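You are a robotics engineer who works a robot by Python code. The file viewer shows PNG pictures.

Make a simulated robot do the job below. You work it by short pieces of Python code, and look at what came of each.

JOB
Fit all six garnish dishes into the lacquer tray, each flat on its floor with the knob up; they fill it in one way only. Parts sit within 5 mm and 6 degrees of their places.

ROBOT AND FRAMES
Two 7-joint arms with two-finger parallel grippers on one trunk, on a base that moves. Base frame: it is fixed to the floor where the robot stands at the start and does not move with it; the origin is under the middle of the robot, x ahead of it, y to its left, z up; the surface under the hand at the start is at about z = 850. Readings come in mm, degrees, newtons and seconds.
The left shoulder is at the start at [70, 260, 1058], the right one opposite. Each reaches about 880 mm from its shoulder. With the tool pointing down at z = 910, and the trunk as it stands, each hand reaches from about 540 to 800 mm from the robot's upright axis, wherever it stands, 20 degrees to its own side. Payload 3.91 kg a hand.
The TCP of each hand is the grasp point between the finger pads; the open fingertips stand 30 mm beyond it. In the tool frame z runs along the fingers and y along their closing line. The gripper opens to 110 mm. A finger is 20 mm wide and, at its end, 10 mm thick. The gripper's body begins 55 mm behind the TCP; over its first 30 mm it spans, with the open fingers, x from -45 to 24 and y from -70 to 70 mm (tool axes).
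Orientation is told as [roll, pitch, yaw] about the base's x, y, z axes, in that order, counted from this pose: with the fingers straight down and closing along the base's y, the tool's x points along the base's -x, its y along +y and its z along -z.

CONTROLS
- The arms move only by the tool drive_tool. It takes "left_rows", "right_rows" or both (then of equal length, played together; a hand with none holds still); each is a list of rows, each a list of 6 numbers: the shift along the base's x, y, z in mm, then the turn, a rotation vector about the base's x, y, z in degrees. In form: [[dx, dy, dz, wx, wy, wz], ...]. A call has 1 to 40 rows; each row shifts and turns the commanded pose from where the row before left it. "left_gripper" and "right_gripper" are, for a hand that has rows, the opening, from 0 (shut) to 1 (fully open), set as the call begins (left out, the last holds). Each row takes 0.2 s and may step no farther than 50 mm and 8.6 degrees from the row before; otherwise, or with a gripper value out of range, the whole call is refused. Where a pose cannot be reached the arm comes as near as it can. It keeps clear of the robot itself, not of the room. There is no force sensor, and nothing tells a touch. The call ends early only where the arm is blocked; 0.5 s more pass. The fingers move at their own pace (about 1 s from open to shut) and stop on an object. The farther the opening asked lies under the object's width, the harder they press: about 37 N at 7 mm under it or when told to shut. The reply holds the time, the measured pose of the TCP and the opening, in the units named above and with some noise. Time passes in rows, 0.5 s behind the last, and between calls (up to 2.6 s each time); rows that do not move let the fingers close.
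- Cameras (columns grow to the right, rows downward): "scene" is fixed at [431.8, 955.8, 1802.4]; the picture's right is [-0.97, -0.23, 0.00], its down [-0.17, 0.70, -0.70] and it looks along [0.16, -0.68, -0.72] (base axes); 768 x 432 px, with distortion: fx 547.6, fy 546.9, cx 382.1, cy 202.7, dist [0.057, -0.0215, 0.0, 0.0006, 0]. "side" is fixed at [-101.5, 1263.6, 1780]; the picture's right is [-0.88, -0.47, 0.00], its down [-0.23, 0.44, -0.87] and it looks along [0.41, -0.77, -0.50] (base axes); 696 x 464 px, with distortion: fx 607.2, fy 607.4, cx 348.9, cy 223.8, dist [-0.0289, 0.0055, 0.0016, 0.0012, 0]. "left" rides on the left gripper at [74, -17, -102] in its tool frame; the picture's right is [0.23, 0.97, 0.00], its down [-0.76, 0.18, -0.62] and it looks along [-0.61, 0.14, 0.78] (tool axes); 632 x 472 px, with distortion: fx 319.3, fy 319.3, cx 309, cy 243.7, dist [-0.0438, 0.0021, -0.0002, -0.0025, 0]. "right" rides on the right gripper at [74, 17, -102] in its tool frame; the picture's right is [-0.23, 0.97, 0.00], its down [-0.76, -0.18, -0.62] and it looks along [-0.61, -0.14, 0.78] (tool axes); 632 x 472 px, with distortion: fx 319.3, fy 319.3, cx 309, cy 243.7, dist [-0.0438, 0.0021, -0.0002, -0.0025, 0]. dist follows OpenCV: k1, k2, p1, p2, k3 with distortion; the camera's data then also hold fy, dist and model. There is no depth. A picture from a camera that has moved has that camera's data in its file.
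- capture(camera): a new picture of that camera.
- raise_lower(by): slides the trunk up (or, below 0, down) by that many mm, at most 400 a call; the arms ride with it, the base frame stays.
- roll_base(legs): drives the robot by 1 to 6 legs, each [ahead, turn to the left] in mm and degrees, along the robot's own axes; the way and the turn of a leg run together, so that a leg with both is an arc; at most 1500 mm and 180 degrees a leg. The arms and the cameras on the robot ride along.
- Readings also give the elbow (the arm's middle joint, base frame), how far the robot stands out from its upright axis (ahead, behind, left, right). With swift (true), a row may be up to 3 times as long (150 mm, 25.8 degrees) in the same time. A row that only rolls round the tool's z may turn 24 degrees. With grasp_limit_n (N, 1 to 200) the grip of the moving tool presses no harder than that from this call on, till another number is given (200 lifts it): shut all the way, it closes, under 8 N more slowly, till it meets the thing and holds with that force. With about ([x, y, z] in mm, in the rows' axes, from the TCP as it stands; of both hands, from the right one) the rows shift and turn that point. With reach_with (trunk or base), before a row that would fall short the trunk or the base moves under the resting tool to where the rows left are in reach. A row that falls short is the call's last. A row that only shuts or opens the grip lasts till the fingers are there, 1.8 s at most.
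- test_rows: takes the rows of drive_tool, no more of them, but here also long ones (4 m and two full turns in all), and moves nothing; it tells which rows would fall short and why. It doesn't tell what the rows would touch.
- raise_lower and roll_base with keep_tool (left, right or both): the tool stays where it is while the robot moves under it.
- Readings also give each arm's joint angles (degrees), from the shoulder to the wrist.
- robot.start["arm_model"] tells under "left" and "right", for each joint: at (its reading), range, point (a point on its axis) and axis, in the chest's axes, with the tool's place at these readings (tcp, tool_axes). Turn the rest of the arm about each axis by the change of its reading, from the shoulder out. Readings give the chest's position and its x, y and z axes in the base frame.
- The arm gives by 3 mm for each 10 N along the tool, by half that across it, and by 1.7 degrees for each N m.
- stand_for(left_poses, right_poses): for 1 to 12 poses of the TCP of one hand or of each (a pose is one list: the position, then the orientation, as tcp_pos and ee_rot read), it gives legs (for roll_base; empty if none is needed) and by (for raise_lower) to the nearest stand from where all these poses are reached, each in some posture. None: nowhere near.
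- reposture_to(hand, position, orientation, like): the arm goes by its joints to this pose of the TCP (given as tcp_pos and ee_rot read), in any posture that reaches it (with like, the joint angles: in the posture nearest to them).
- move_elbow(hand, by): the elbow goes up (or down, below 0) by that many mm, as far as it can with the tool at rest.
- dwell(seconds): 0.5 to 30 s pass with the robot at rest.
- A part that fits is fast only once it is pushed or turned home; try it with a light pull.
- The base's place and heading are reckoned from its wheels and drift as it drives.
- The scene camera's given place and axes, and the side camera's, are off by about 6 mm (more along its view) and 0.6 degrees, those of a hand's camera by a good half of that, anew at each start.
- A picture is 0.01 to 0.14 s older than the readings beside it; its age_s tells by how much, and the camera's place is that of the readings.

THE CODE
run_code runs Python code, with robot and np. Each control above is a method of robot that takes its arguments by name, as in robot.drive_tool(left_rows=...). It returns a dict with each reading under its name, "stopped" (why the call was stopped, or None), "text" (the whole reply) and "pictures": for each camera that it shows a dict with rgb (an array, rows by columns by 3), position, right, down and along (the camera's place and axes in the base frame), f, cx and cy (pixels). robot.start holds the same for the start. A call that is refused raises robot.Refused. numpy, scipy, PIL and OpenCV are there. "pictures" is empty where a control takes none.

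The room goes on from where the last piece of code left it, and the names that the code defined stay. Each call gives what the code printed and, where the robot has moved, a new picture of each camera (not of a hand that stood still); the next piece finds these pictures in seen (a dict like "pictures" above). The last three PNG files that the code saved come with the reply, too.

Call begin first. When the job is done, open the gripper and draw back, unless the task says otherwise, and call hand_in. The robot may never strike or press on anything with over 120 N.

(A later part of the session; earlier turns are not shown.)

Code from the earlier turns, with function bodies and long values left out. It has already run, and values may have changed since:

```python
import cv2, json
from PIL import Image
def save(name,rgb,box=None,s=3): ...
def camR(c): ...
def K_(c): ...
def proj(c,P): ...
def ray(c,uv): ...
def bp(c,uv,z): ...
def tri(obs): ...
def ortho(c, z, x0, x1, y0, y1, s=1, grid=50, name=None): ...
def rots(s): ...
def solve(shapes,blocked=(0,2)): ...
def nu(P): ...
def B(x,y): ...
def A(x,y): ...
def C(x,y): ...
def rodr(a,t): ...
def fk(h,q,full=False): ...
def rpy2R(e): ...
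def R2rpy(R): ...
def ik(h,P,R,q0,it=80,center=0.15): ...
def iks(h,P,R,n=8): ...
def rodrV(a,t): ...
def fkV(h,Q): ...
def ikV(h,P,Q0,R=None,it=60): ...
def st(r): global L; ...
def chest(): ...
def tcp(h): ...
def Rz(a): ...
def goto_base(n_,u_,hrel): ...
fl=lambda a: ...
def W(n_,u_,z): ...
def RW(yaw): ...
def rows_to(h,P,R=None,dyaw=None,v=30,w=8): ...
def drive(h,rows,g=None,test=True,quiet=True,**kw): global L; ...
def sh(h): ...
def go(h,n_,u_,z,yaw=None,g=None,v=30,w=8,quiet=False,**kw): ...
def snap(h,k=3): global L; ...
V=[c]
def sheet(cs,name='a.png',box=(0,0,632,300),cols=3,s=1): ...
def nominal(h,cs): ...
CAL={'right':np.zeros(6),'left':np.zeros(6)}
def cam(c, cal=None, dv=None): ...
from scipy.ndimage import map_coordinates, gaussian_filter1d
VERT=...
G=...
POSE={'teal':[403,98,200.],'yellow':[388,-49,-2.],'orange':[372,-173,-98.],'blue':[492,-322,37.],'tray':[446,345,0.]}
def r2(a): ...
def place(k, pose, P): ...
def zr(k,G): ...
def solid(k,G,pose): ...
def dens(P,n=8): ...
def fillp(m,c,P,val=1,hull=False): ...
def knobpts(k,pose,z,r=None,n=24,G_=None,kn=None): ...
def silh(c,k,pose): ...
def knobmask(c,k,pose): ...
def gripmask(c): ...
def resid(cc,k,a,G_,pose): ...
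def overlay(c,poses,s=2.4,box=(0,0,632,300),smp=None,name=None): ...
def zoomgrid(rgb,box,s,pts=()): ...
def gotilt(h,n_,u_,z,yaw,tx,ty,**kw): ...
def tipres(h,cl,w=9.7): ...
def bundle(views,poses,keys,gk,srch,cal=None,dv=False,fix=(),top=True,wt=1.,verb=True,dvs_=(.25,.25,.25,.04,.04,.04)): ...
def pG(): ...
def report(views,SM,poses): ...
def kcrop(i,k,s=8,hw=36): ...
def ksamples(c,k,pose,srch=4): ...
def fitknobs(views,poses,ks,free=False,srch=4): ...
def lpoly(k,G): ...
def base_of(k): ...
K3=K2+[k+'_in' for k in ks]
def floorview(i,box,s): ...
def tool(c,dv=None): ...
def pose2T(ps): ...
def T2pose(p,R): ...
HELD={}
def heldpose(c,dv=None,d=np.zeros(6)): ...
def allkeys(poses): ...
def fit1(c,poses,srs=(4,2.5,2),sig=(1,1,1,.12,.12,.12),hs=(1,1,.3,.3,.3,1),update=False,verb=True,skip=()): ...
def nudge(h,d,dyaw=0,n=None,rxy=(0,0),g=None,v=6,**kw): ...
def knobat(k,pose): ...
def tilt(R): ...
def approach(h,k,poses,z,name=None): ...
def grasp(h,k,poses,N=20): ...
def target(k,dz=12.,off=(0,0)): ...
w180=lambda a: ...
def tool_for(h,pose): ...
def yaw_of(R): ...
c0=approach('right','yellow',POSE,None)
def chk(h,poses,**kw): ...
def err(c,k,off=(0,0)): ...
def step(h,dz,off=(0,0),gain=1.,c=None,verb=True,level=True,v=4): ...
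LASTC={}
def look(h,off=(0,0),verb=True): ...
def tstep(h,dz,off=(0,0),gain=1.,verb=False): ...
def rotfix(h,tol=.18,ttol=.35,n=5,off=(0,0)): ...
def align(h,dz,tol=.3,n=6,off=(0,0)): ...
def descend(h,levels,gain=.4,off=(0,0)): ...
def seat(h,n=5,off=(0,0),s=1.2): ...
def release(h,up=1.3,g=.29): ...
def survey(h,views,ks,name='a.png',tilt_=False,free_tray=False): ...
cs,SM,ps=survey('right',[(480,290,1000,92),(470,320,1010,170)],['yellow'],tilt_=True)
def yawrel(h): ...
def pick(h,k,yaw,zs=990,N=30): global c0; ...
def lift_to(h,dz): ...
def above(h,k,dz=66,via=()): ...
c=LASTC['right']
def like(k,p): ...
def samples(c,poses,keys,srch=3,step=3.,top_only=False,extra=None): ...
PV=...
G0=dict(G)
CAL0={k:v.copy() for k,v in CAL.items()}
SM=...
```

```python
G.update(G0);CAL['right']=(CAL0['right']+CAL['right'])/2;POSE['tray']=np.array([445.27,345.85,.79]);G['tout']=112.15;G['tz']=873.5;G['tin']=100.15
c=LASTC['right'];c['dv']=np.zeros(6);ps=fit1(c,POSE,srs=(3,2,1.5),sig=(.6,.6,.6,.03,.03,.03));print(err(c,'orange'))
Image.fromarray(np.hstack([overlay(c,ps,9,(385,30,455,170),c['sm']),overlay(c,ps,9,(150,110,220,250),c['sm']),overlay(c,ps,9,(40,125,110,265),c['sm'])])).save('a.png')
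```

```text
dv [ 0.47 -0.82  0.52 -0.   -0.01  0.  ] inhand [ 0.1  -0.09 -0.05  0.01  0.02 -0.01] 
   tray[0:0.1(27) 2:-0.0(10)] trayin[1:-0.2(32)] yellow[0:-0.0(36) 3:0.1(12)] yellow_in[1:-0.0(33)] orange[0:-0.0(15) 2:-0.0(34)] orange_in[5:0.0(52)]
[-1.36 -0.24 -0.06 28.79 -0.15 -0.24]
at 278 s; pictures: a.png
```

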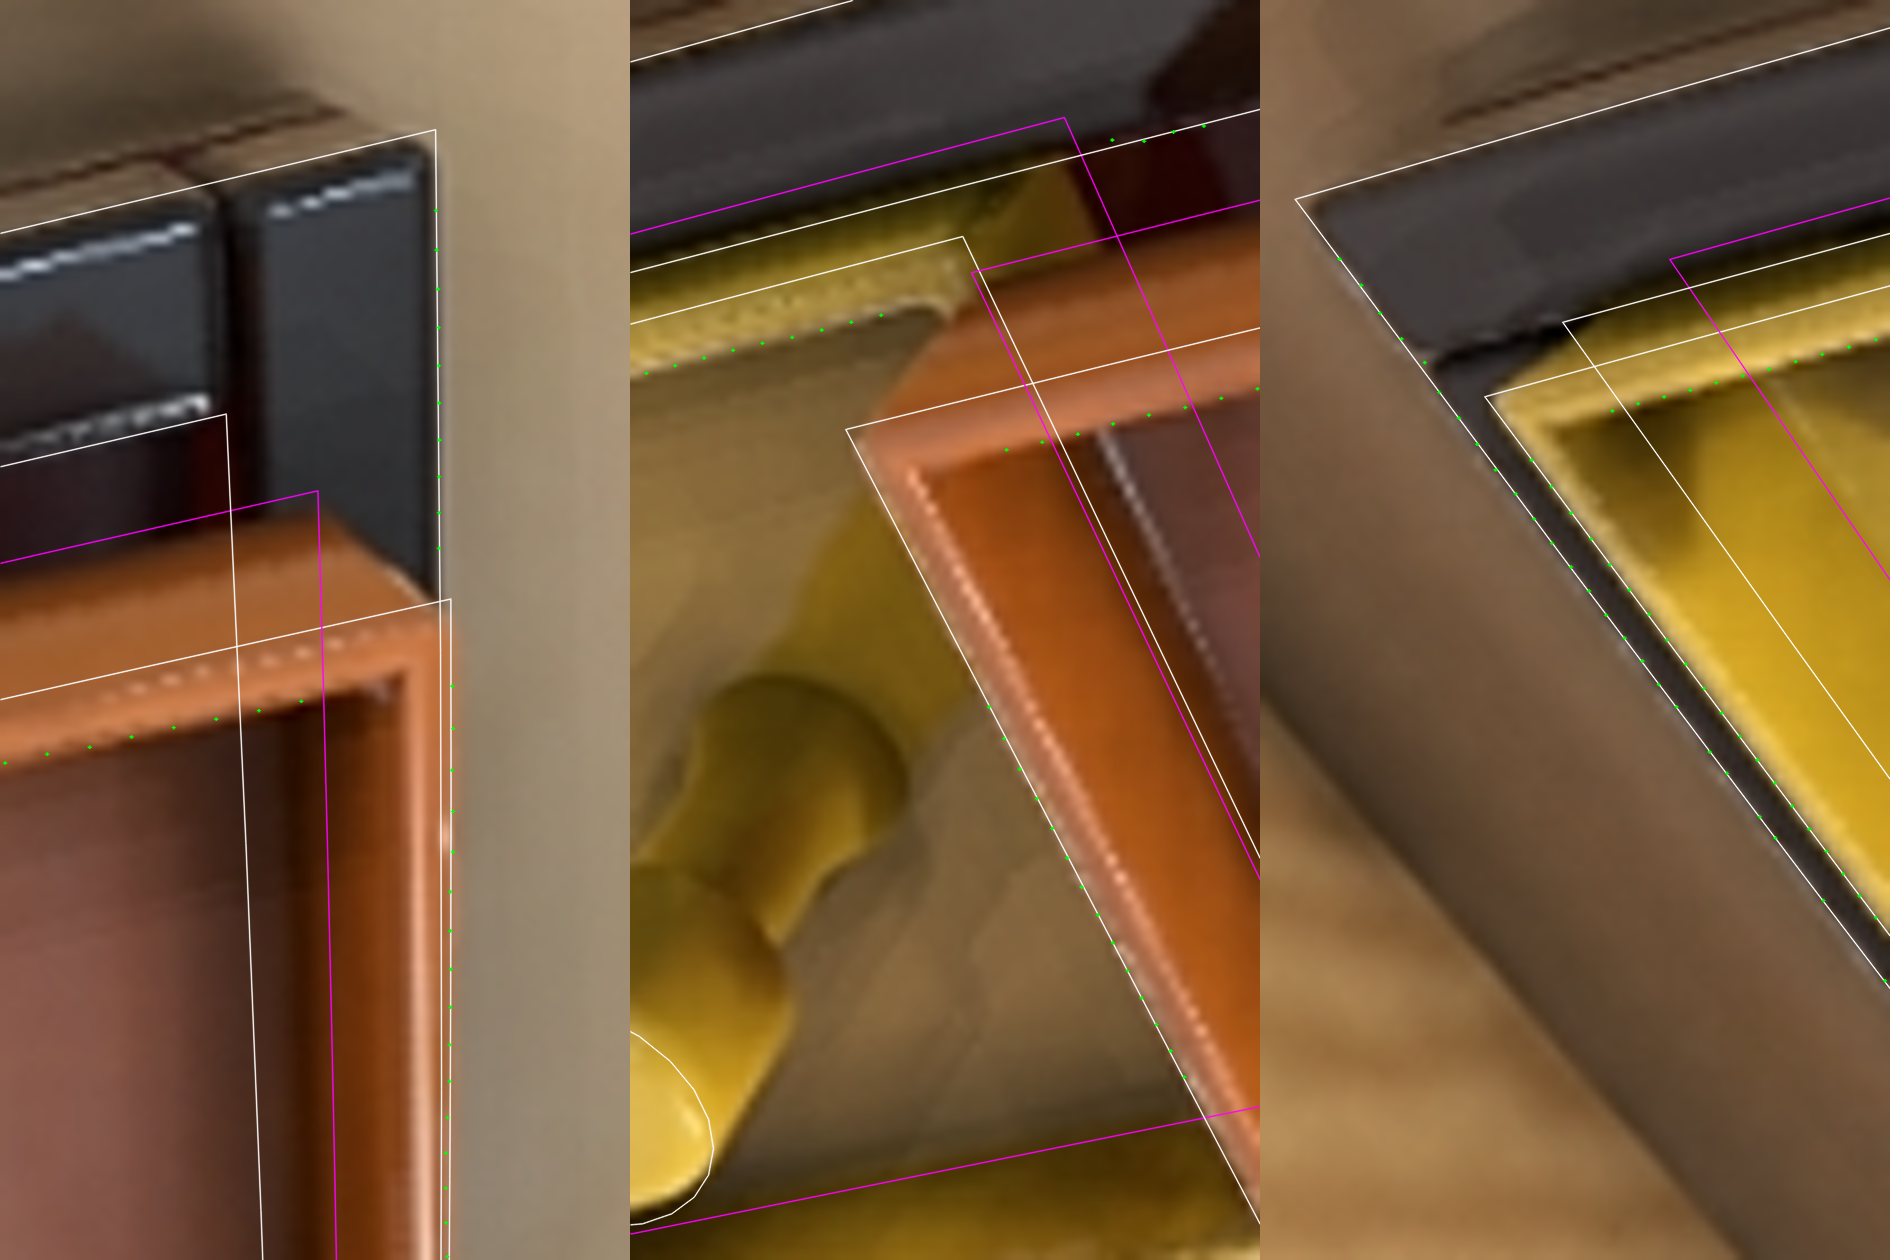

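```python
fit1.__defaults__=((3,2,1.5),(.6,.6,.6,.03,.03,.03),(1,1,.3,.3,.3,1),False,True,())
EST={}
def kreset(h,off=(0,0)):
    e=err(LASTC[h],HELD[h][0],off);EST[h]=[np.array([e[0],e[1],e[3]+12]),.25]
def kstep(h,dz,off=(0,0),verb=False):
    m,v=EST[h];d=np.array([0,0,dz])-m
    nudge(h,d,n=max(2,int(np.ceil(np.linalg.norm(d)/2.5))));m=m+d;v+=.04
    c=look(h,off,verb);e=err(c,HELD[h][0],off);Kk=v/(v+.25)
    EST[h]=[m+Kk*(np.array([e[0],e[1],e[3]+12])-m),v*(1-Kk)];return c
def descend(h,levels,off=(0,0)):
    k=HELD[h][0]
    for dz in levels:
        d0=LASTC[h]['d'].copy();c=kstep(h,dz,off);e=err(c,k,off)
        if e[3]+12>dz+1.8 or np.abs(c['d']-d0)[3:5].max()>.6 or abs(c['d'][2]-d0[2])>.7: print('CONTACT?');return False
    return True
h='right';kreset(h)
ok=descend(h,(39,37.5,36,34,32,29,26,24,22,19,16,13.5));c=LASTC[h]
overlay(c,c['poses'],3,(60,0,560,300),c['sm'],'a.png');
```

```text
>> orange err n,u,yaw [ 0.48 -0.15 -0.07] dz 38.37 tilt [-0.15 -0.27] inhand [ 0.15  0.08 -0.19  0.04  0.03 -0.  ] readz 944.2
>> orange err n,u,yaw [-0.07 -0.78 -0.04] dz 37.80 tilt [-0.12 -0.27] inhand [ 0.18  0.22 -0.26  0.04 -0.01 -0.03] readz 944.6
>> orange err n,u,yaw [ 0.03  0.41 -0.09] dz 35.68 tilt [-0.16 -0.28] inhand [ 0.13  0.01 -0.12  0.04  0.04  0.02] readz 942.7
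>> orange err n,u,yaw [ 0.45  0.63 -0.07] dz 34.02 tilt [-0.16 -0.27] inhand [ 0.13  0.02 -0.11  0.04  0.04 -0.  ] readz 939.7
>> orange err n,u,yaw [-0.05  0.01 -0.02] dz 32.47 tilt [-0.15 -0.27] inhand [ 0.18  0.07 -0.17  0.04  0.02 -0.06] readz 939.2
>> orange err n,u,yaw [-0.64  0.04 -0.05] dz 26.86 tilt [-0.16 -0.28] inhand [ 0.16  0.06 -0.14  0.04  0.03 -0.02] readz 933.5
>> orange err n,u,yaw [ 1.06 -0.96 -0.04] dz 26.84 tilt [-0.16 -0.27] inhand [ 0.16  0.07 -0.12  0.05  0.04 -0.03] readz 934.7
>> orange err n,u,yaw [-0.49  0.4  -0.05] dz 24.42 tilt [-0.16 -0.27] inhand [ 0.15  0.09 -0.11  0.04  0.03 -0.03] readz 931.8
>> orange err n,u,yaw [-0.79 -0.23 -0.03] dz 21.94 tilt [-0.16 -0.3 ] inhand [ 0.19  0.1  -0.17  0.07  0.04 -0.04] readz 929.2
>> orange err n,u,yaw [-0.5   0.13  0.01] dz 19.25 tilt [-0.18 -0.26] inhand [ 0.19  0.18 -0.11  0.03  0.05 -0.09] readz 926.2
>> orange err n,u,yaw [ 0.68 -0.19  0.  ] dz 16.50 tilt [-0.14 -0.24] inhand [ 0.14  0.24 -0.    0.01  0.01 -0.08] readz 923.1
>> orange err n,u,yaw [-0.41  0.11  0.05] dz 13.56 tilt [-0.12 -0.22] inhand [ 0.15  0.26 -0.   -0.01 -0.01 -0.12] readz 920.7
at 299 s; pictures: scene, right, side, a.png
```

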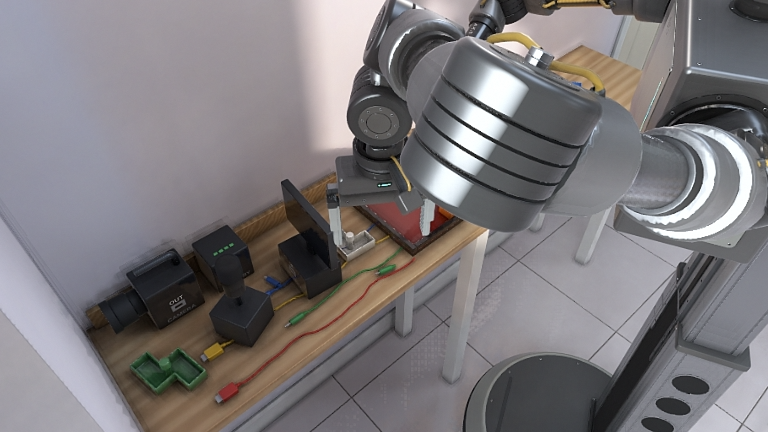

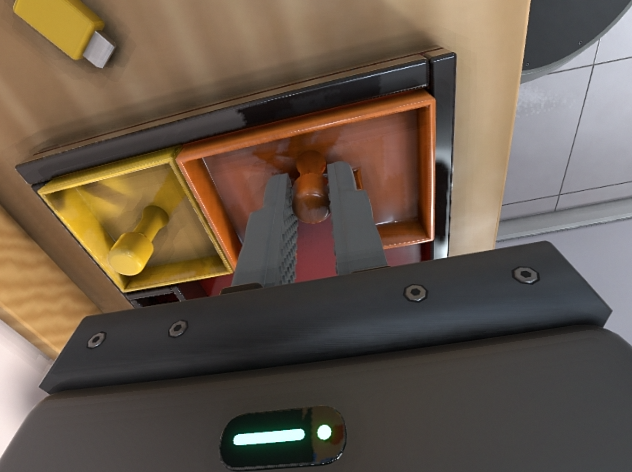

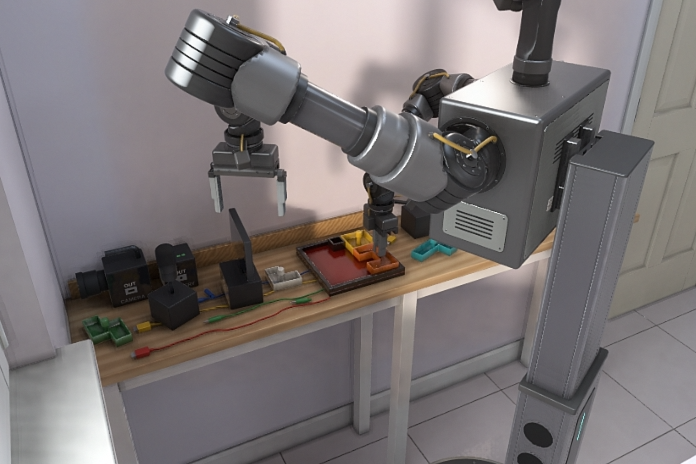

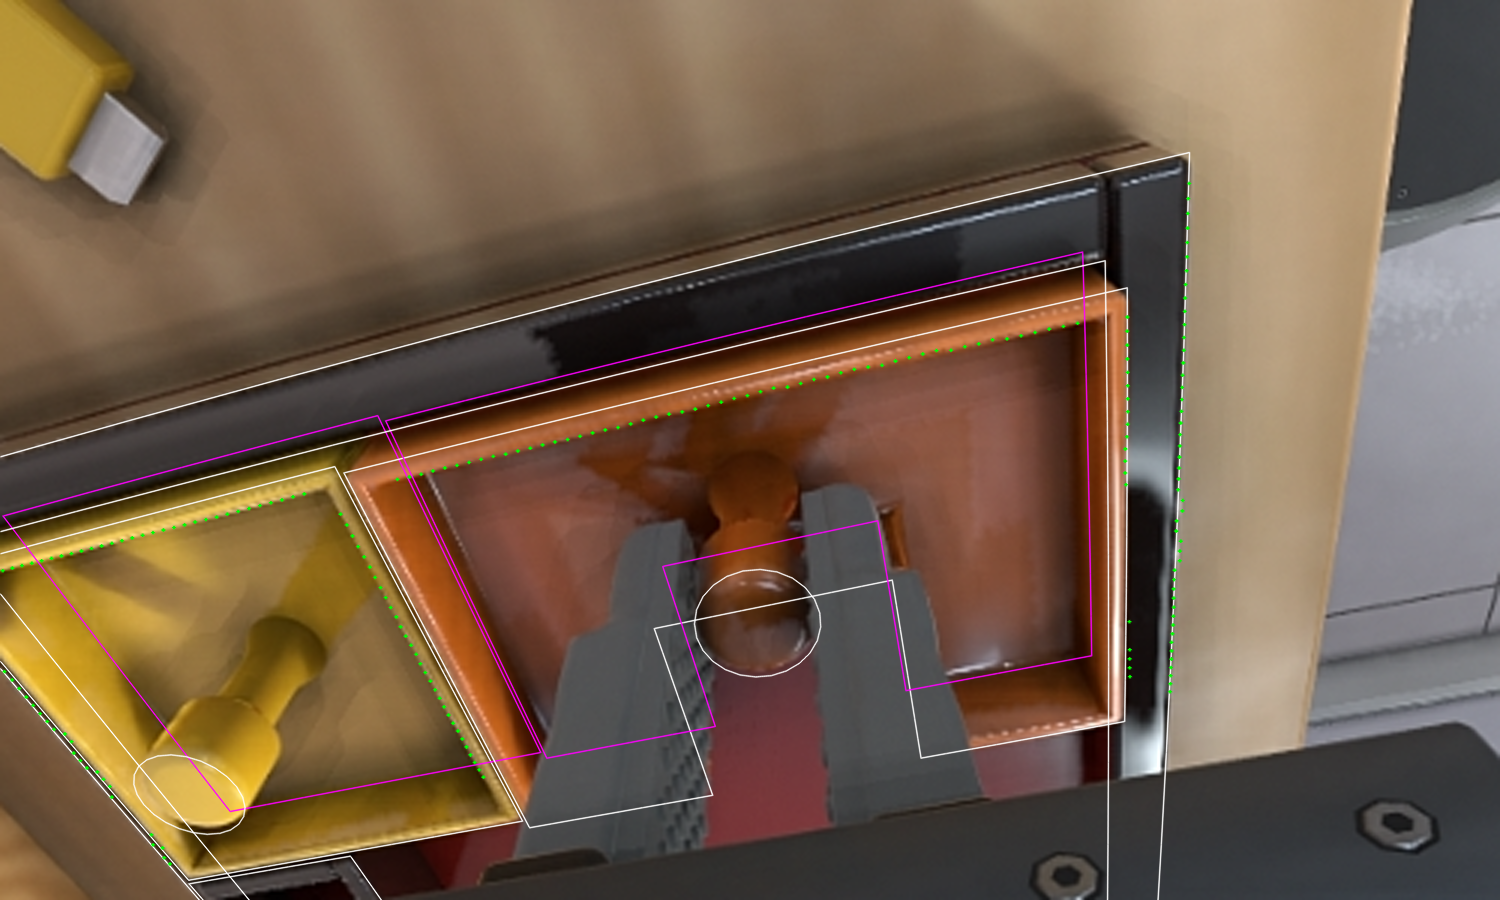

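```python
def seat2(h,off=(0,0)):
    k=HELD[h][0]
    for i in range(4):
        m=EST[h][0];z=max(10.8,m[2]-1.6);d=np.array([0,0,z])-m;nudge(h,d,n=2);EST[h][0]=m+d;c=look(h,off,False)
        if z<=10.8: break
    return err(c,k,off)
e=seat2('right');print(e)
assert abs(e[3])<1
release('right',up=0)
cs,SM,ps=survey('right',[(430,290,1010,92),(450,310,1020,190),(440,340,1010,265)],['yellow','orange'],tilt_=True,free_tray=True)
```

```text
>> orange err n,u,yaw [-0.36 -0.61  0.  ] dz 11.87 tilt [-0.01 -0.1 ] inhand [ 0.12  0.89 -0.02 -0.03 -0.01 -0.08] readz 918.7
>> orange err n,u,yaw [ 0.35 -0.67 -0.01] dz 11.71 tilt [-0.13 -0.13] inhand [ 0.11  0.14 -0.    0.    0.   -0.06] readz 918.5
[ 0.35 -0.67 -0.01 -0.29 -0.13 -0.13]
right nu [406.5 273.2 917.4] rp [0.0, 0.1] yaw 90.5 g 32.0 q [  76.   19. -114.   97.  -64.  -16.  104.] elb [ 477.5   77.5 1290.8]
n 969 median|e| 0.12 px rms 0.75
n 963 median|e| 0.11 px rms 0.40
tray [445.57 346.27   0.75] moved [ 0.3   0.42 -0.04]
yellow pose [506.39 286.19   0.87  12.35  -0.    -0.12] vs place [ 0.04 -0.87  0.12  0.35 -0.   -0.12]
orange pose [406.94 280.63   0.72  12.27  -0.05  -0.11] vs place [ 0.53 -1.12 -0.03  0.27 -0.05 -0.11]
[array([-0.48, -0.39,  0.31]), array([-0.36, -0.04, -0.08]), array([ 1.26, -0.07,  0.54])]
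at 316 s; pictures: scene, right, side, a.png
```

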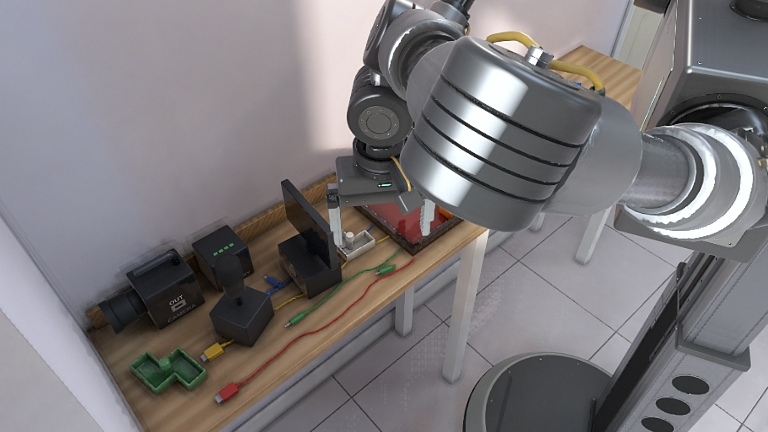

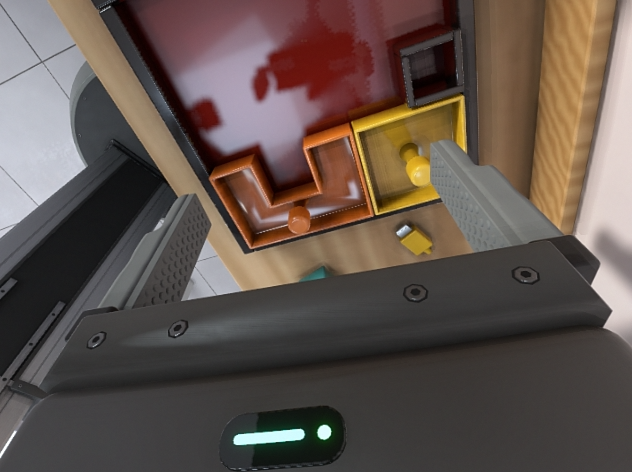

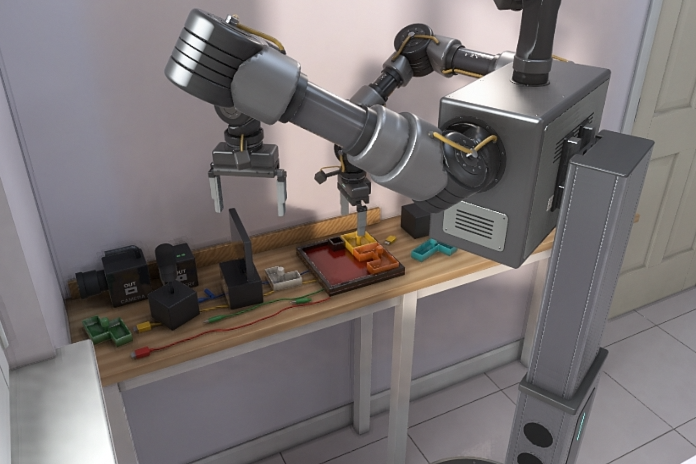

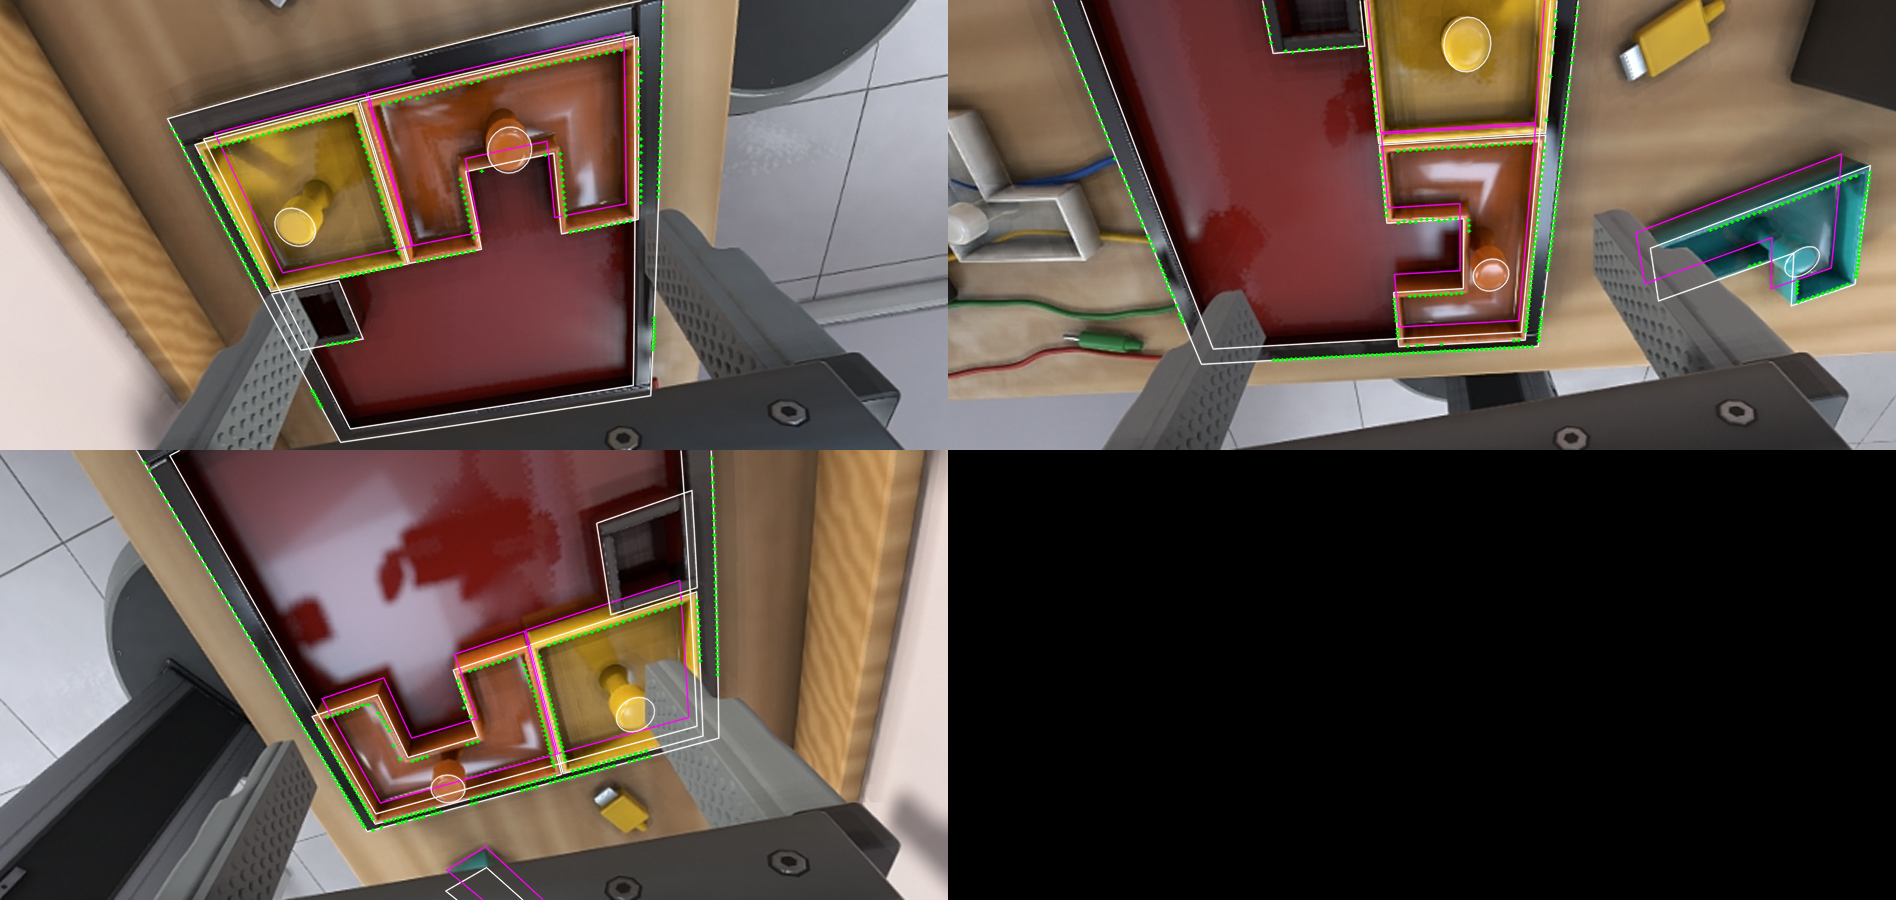

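```python
_sheet=sheet
def sheet(cs,name='a.png',box=(0,0,632,300),cols=3,s=1):
    _sheet(cs,name,box,cols,s);im=Image.open(name)
    if max(im.size)>1900: f=1900/max(im.size);im.resize((int(im.width*f),int(im.height*f)),Image.LANCZOS).save(name)
go('right',420,100,1010,125,quiet=True)
pick('right','blue',126,zs=1000)
```

```text
right nu [ 494.5 -318.   999.1] rp [0.0, 0.1] yaw 126.0 g 36.1 q [  88.   95. -116.   84.  -62.    3.  -19.] elb [ 285.3 -339.3 1376.3]
right nu [ 493.  -315.9  941.6] rp [0.0, 0.2] yaw 126.0 g 36.1 q [  80.   89. -124.   81.  -46.    6.  -15.] elb [ 317.4 -324.3 1364.7]
 dv [ 0.38 -0.    0.24  0.   -0.    0.  ] inhand  
   blue[0:0.4(16) 2:0.0(15) 4:-0.0(36) 5:0.1(19)] blue_in[1:-0.4(13) 3:0.0(27)]
 true tcp [ 493.34 -315.85  941.94] knob - grip point [-0.28 -1.02] tilt fix [0.16 0.12]
right nu [ 490.2 -316.5  908. ] rp [0.0, 0.2] yaw 126.0 g 36.1 q [  73.   85. -127.   77.  -36.    9.  -12.] elb [ 333.8 -309.  1351.6]
 dv [ 0.8  -0.73 -0.27  0.   -0.   -0.  ] inhand  
   blue[0:0.4(16) 2:-0.5(14) 4:-0.2(32) 5:-1.0(10)] blue_in[1:0.1(10) 3:-0.0(17)]
 true tcp [ 491.2  -317.46  907.38] knob - grip point [1.86 0.59] tilt fix [0.16 0.12]
 dv [ 0.12  0.19  1.38  0.01 -0.    0.  ] inhand  
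   blue[0:0.4(16) 2:-0.5(14) 4:-0.2(33) 5:-0.0(10)] blue_in[1:-0.1(13) 3:0.2(18)]
 true tcp [ 492.92 -317.79  906.98] knob - grip point [0.14 0.91] tilt fix [0.16 0.12]
 dv [ 0.39 -0.27  0.77  0.   -0.    0.01] inhand  
   blue[0:0.8(15) 2:-0.3(14) 4:-0.2(35) 5:0.1(10)] blue_in[1:-0.3(13) 3:0.2(19)]
 true tcp [ 493.55 -317.02  906.37] knob - grip point [-0.49  0.14] tilt fix [0.16 0.12]
right nu [ 493.1 -316.3  905.2] rp [0.0, 0.1] yaw 126.0 g 17.1 q [  73.   84. -127.   77.  -36.    9.  -11.] elb [ 338.7 -309.2 1351.6]
 dv [ 0. -0. -0. -0. -0. -0.] inhand [-0.75 -0.42  0.39 -0.28  0.48 -0.03] 
   blue[0:0.1(16) 2:-0.2(14) 4:-0.1(36) 5:0.2(11)] blue_in[1:-0.1(13) 3:-0.1(20)]
[ 494.   -317.71   36.19   -1.16   -0.48    0.29] [ 1.56 -0.16 36.47]
 dv [-0. -0. -0. -0. -0. -0.] inhand [ 0.04 -0.02 -0.04 -0.08  0.41 -0.01] 
   blue[0:0.0(16) 2:-0.0(14) 4:-0.0(36) 5:-0.0(11)] blue_in[1:0.1(13) 3:-0.0(20)]
   blue [ 495.2  -318.68   36.2     2.83   -0.9     0.37] g 17.1
 dv [ 0. -0. -0.  0.  0. -0.] inhand [-0.01 -0.05  0.09 -0.02  0.17  0.01] 
   blue[0:0.0(16) 2:-0.0(14) 4:-0.1(36) 5:0.0(10)] blue_in[1:0.0(13) 3:-0.0(20)]
   blue [ 494.36 -317.62   36.18   12.4    -0.65    0.31] g 17.1
at 340 s; pictures: scene, right, side, a.png
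```

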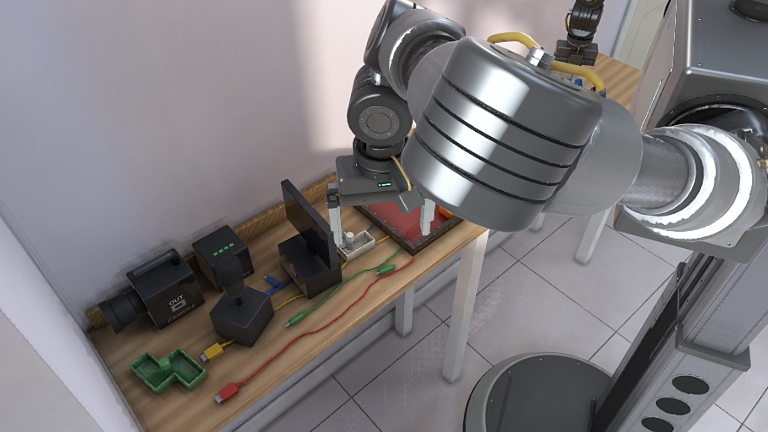

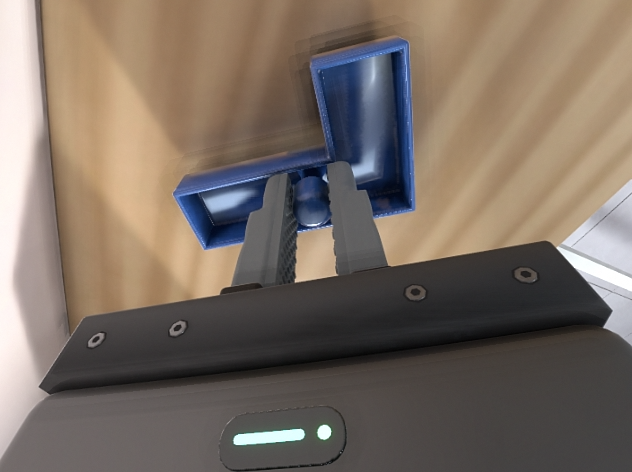

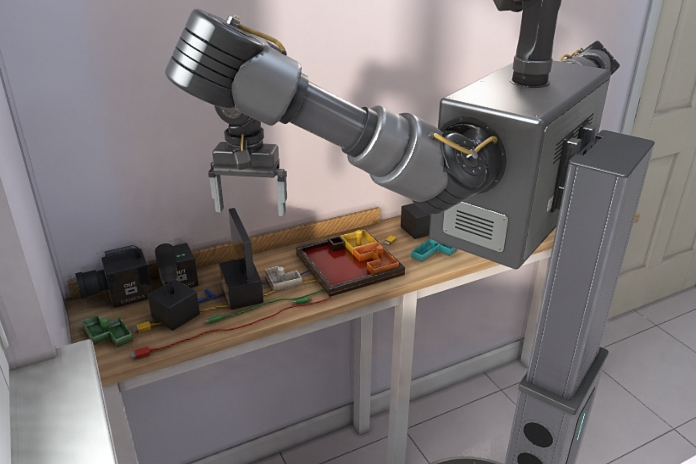

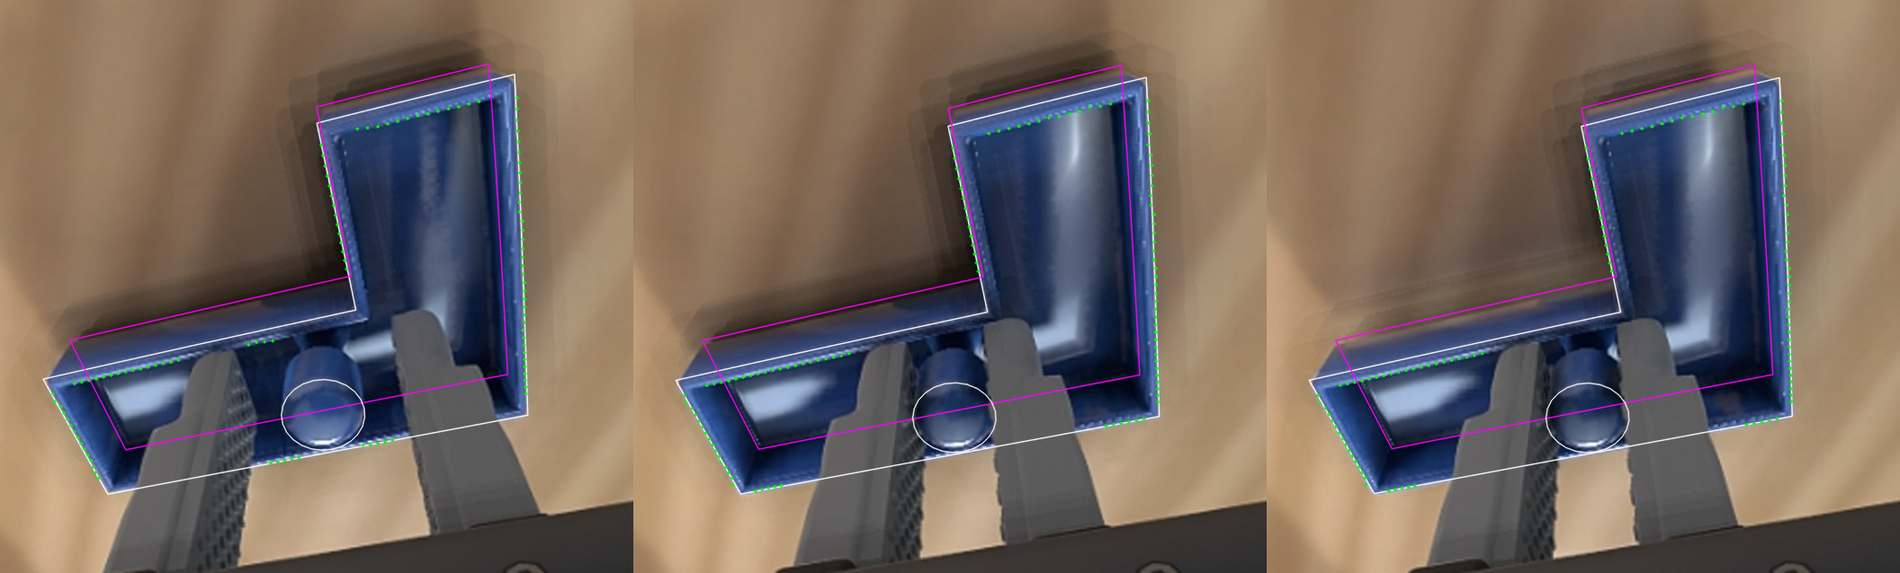

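```python
def relevel(h):
    c=snap(h,2);k=HELD[h][0];ps=heldpose(c,np.zeros(6));ps[4:]=0;p,R=tool(c,np.zeros(6));pk,Rk=pose2T(ps);HELD[h]=(k,R.T@(pk-p),R.T@Rk)
    fit1(c,POSE,hs=(1,1,.4,.08,.08,1),update=True);print(HELD[h][1])
relevel('right')
fit1.__defaults__=((3,2,1.5),(.6,.6,.6,.03,.03,.03),(.6,.6,.3,.15,.15,1),False,True,())
lift_to('right',72);c=chk('right',POSE)
c=above('right','blue',72,[(395,-300,120),(390,130,92)])
OFF=(.35,-.5)
c=step('right',42,OFF);rotfix('right',off=OFF)
c=LASTC['right'];overlay(c,c['poses'],3,(60,0,560,300),c['sm'],'a.png');
```

```text
dv [-0.  0. -0. -0. -0. -0.] inhand [-0.15 -0.    0.32 -0.02  0.01  0.01] 
   blue[0:0.2(16) 2:-0.1(14) 4:-0.1(36) 5:0.2(10)] blue_in[1:-0.0(13) 3:0.0(20)]
[ 1.39 -0.21 36.88]
 dv [-0. -0. -0. -0. -0. -0.] inhand [ 0.04 -0.02 -0.06  0.05 -0.01  0.12] 
   blue[0:-0.8(16) 2:0.7(14) 4:0.0(36) 5:0.1(10)] blue_in[1:0.0(13) 3:-0.1(20)]
   blue [ 493.96 -316.66   36.05   73.39    0.     -0.03] g 17.1
right nu [ 396.9 -298.8  979.5] rp [0.2, 0.0] yaw 120.2 g 17.1 q [  79.  105. -117.  104.  -53.   -6.   -7.] elb [ 220.8 -364.1 1389.1]
right nu [389.7 127.6 979.8] rp [0.0, 0.1] yaw 92.1 g 17.1 q [  82.   41. -114.  126.  -69.  -22.  107.] elb [ 488.4  -65.6 1328.7]
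right nu [435.5 338.4 979.2] rp [-0.1, 0.0] yaw 90.6 g 17.1 q [  82.   12. -108.   88.  -70.   -8.  102.] elb [ 473.5  122.6 1328.3]
 dv [-0.78 -0.24  0.11  0.   -0.   -0.01] inhand [ 0.01  0.02 -0.38  0.05 -0.01  0.1 ] 
   tray[0:0.0(102) 2:-0.0(75)] yellow[0:0.1(36) 1:0.0(12) 3:0.2(18)] yellow_in[0:-0.3(31)] orange[2:-0.1(16) 3:-0.0(6) 5:-0.2(9) 7:-0.0(16)] orange_in[0:-0.1(17)] blue[0:-0.3(16) 2:-0.2(14) 4:-0.5(36) 5:-0.1(11)] blue_in[1:0.1(13) 3:-0.0(20)]
>> blue err n,u,yaw [-0.95  0.22 -0.1 ] dz 73.02 tilt [ 0.1  -0.14] inhand [ 0.01  0.02 -0.38  0.05 -0.01  0.1 ] readz 979.3
 dv [ 0.27  0.25  0.34  0.   -0.02 -0.01] inhand [ 0.01 -0.1  -0.33  0.03 -0.    0.08] 
   tray[0:0.0(88) 2:-0.1(64)] cup[3:0.4(5)] yellow[0:0.1(36) 1:0.3(14) 3:0.2(19)] yellow_in[0:-0.4(31)] orange[2:-0.1(18) 3:-0.1(10) 5:-0.1(7) 7:0.1(16)] orange_in[0:-0.2(17)] blue[0:-0.1(16) 2:-0.1(14) 4:-0.8(36) 5:-0.1(10)] blue_in[1:0.1(12) 3:-0.0(20)]
>> blue err n,u,yaw [-0.05  0.47 -0.07] dz 39.65 tilt [ 0.1  -0.13] inhand [ 0.01 -0.1  -0.33  0.03 -0.    0.08] readz 945.8
at 360 s; pictures: scene, right, side, a.png
```

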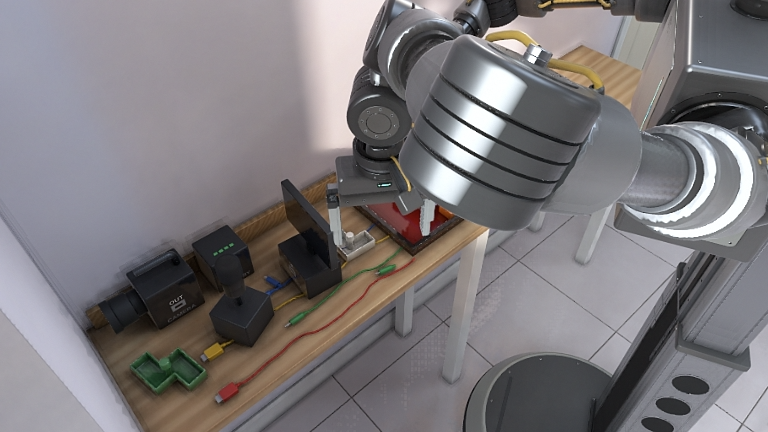

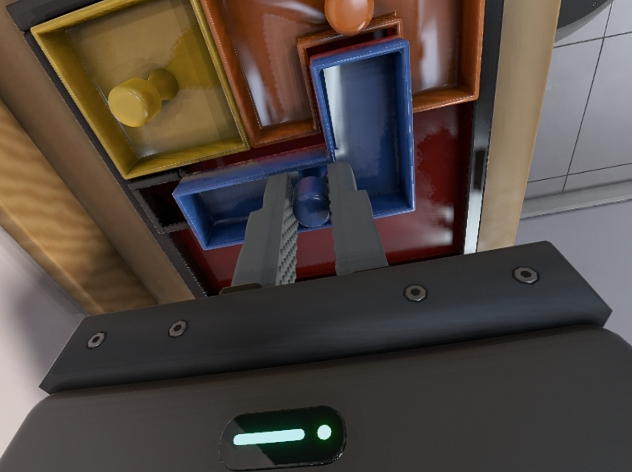

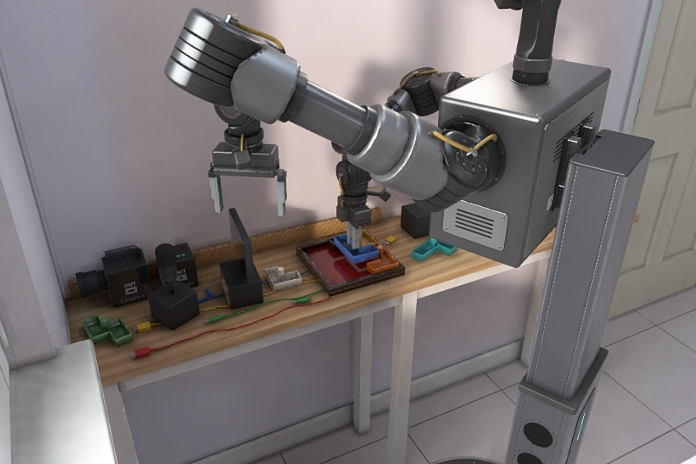

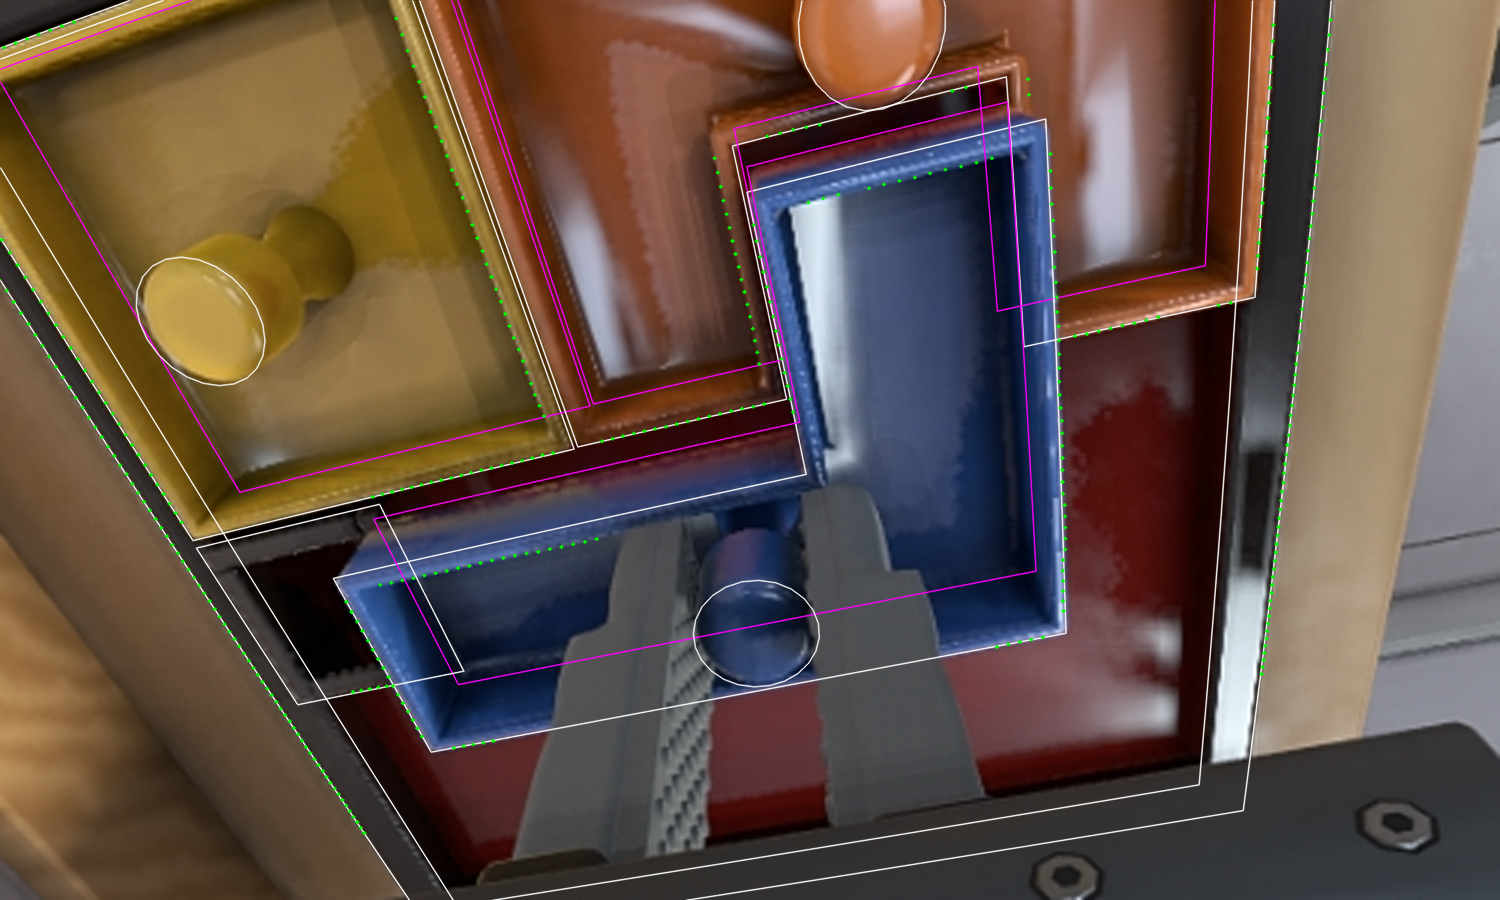

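```python
h='right';kreset(h,OFF)
ok=descend(h,(38,36.5,35,33.5,32,30,27,24,20,16,13.5),OFF);c=LASTC[h];print(ok)
overlay(c,c['poses'],3,(60,0,560,300),c['sm'],'a.png');
```

```text
>> blue err n,u,yaw [-0.37 -0.18 -0.1 ] dz 38.10 tilt [ 0.09 -0.14] inhand [ 0.04  0.02 -0.42  0.04  0.01  0.11] readz 944.8
>> blue err n,u,yaw [ 0.25  0.04 -0.07] dz 36.30 tilt [ 0.1  -0.13] inhand [ 0.01 -0.11 -0.31  0.03 -0.    0.08] readz 942.5
>> blue err n,u,yaw [-0.15 -0.37 -0.1 ] dz 35.20 tilt [ 0.09 -0.14] inhand [ 0.04 -0.02 -0.39  0.04  0.    0.1 ] readz 940.9
>> blue err n,u,yaw [ 0.68 -0.85 -0.09] dz 33.61 tilt [ 0.09 -0.14] inhand [ 0.03 -0.03 -0.39  0.04  0.    0.1 ] readz 940.1
>> blue err n,u,yaw [ 0.69 -1.17 -0.09] dz 31.75 tilt [ 0.09 -0.13] inhand [ 0.03 -0.04 -0.38  0.04  0.    0.1 ] readz 937.7
>> blue err n,u,yaw [ 0.7  -0.15 -0.09] dz 29.98 tilt [ 0.1  -0.14] inhand [ 0.01 -0.08 -0.33  0.04 -0.    0.09] readz 937.6
>> blue err n,u,yaw [ 0.94  0.05 -0.09] dz 27.30 tilt [ 0.09 -0.14] inhand [ 0.03 -0.   -0.39  0.04  0.    0.1 ] readz 933.1
>> blue err n,u,yaw [ 0.54 -0.57 -0.09] dz 23.85 tilt [ 0.1  -0.13] inhand [ 0.01 -0.06 -0.35  0.03  0.    0.09] readz 930.9
>> blue err n,u,yaw [-0.27 -0.25 -0.09] dz 20.10 tilt [ 0.09 -0.12] inhand [ 0.01 -0.01 -0.34  0.03  0.    0.09] readz 926.5
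>> blue err n,u,yaw [ 0.15  0.57 -0.01] dz 15.36 tilt [ 0.11 -0.09] inhand [-0.08  0.17 -0.12 -0.01 -0.02  0.01] readz 921.8
>> blue err n,u,yaw [-0.19  0.15  0.01] dz 13.73 tilt [ 0.11 -0.09] inhand [-0.08  0.01 -0.11 -0.01 -0.01  0.  ] readz 918.8
True
at 379 s; pictures: scene, right, side, a.png
```

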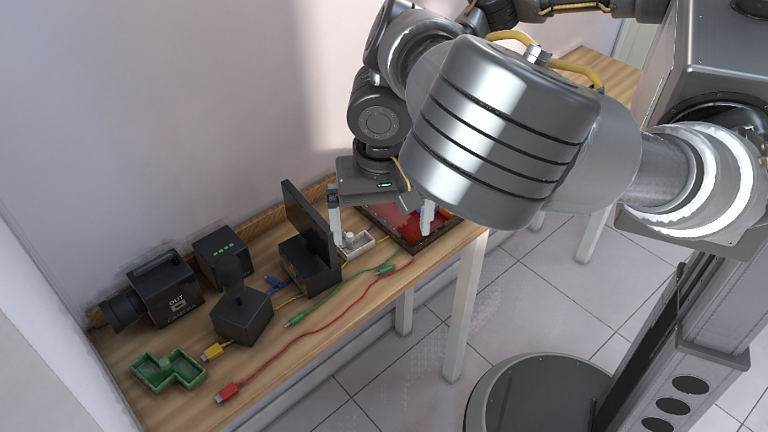

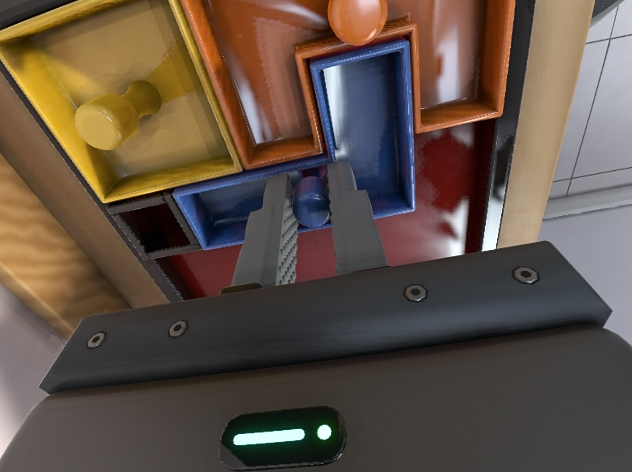

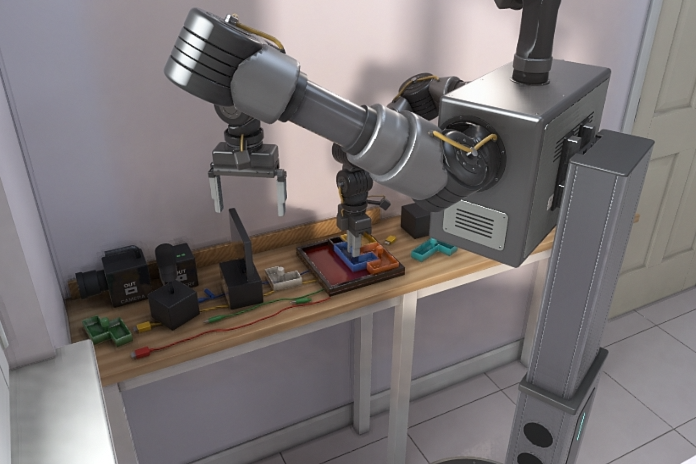

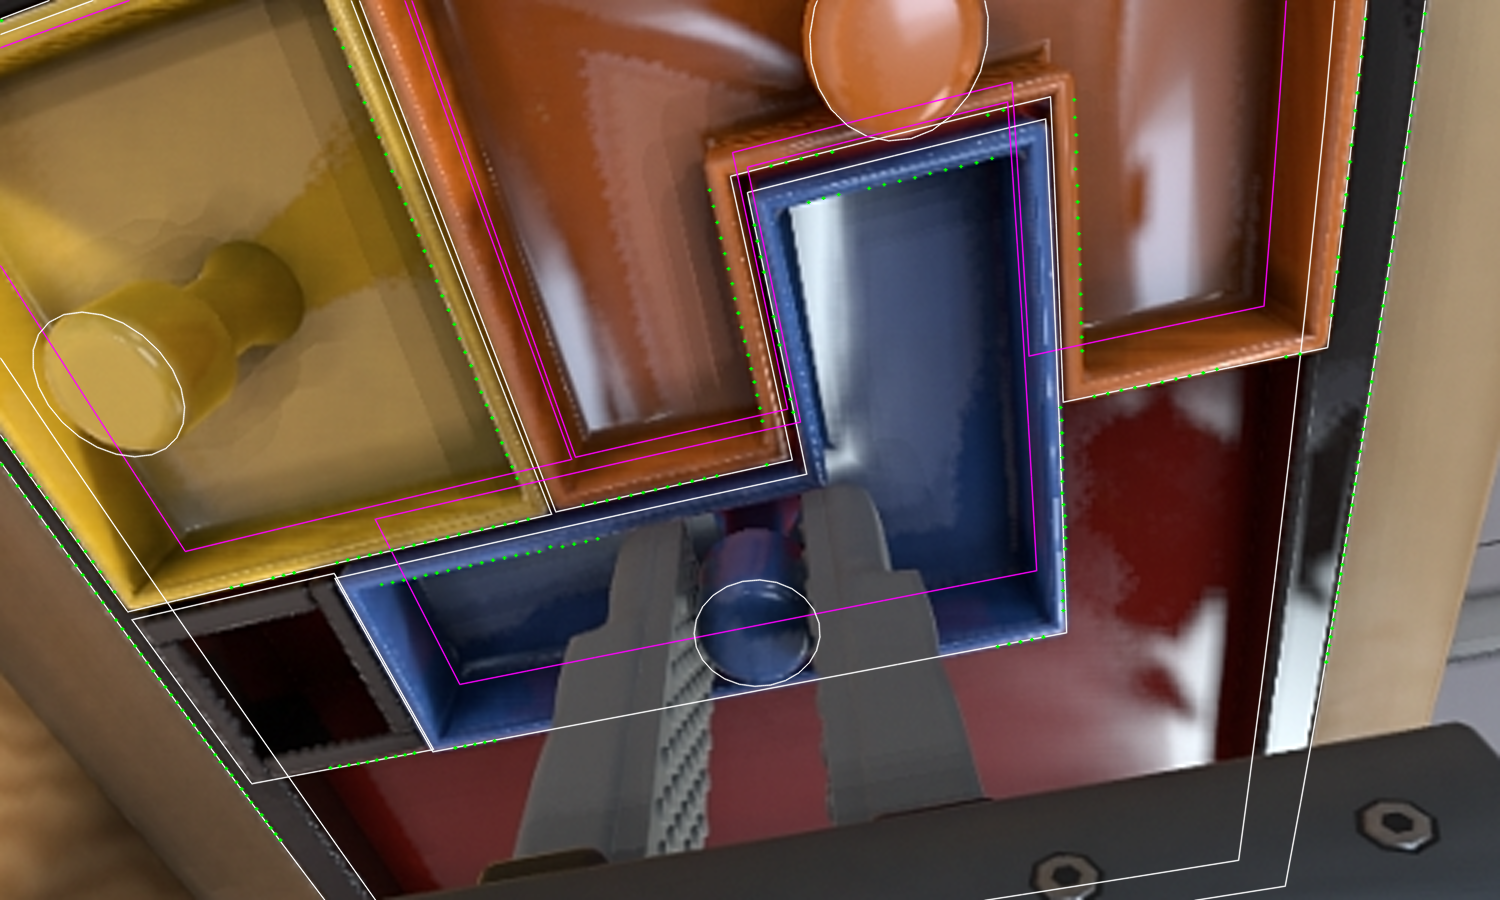

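```python
EST['right'][0][1]+=.4
e=seat2('right',(.35,-.9));print(e)
assert abs(e[3])<1
release('right',up=0)
cs,SM,ps=survey('right',[(430,320,1020,92),(470,320,1020,180)],['yellow','orange','blue'],tilt_=True,free_tray=True)
```

```text
>> blue err n,u,yaw [-0.08  0.68 -0.01] dz 12.08 tilt [ 0.11 -0.1 ] inhand [-0.08  0.24 -0.1  -0.   -0.02  0.02] readz 918.8
>> blue err n,u,yaw [-0.04  0.34 -0.05] dz 11.62 tilt [0.09 0.02] inhand [-0.06 -0.02 -0.1  -0.02 -0.    0.06] readz 918.3
[-0.04  0.34 -0.05 -0.38  0.09  0.02]
right nu [434.6 337.7 916.8] rp [0.0, 0.0] yaw 90.6 g 32.0 q [  76.   10. -112.   80.  -64.  -10.   97.] elb [ 462.9  129.8 1287.4]
n 769 median|e| 0.13 px rms 0.79
n 755 median|e| 0.12 px rms 0.45
tray [445.49 345.91   0.68] moved [-0.08 -0.36 -0.07]
yellow pose [506.22 285.66   0.83  12.42   0.19   0.01] vs place [ 0.02 -0.97  0.15  0.42  0.19  0.01]
orange pose [406.73 280.36   0.7   11.89  -0.46   0.03] vs place [ 0.48 -1.08  0.02 -0.11 -0.46  0.03]
blue pose [435.65 334.76   0.64  12.41   0.45  -0.21] vs place [ 0.04 -1.04 -0.04  0.41  0.45 -0.21]
[array([0.22, 0.11, 0.19]), array([0.29, 0.08, 0.41])]
at 393 s; pictures: scene, right, side, a.png
```

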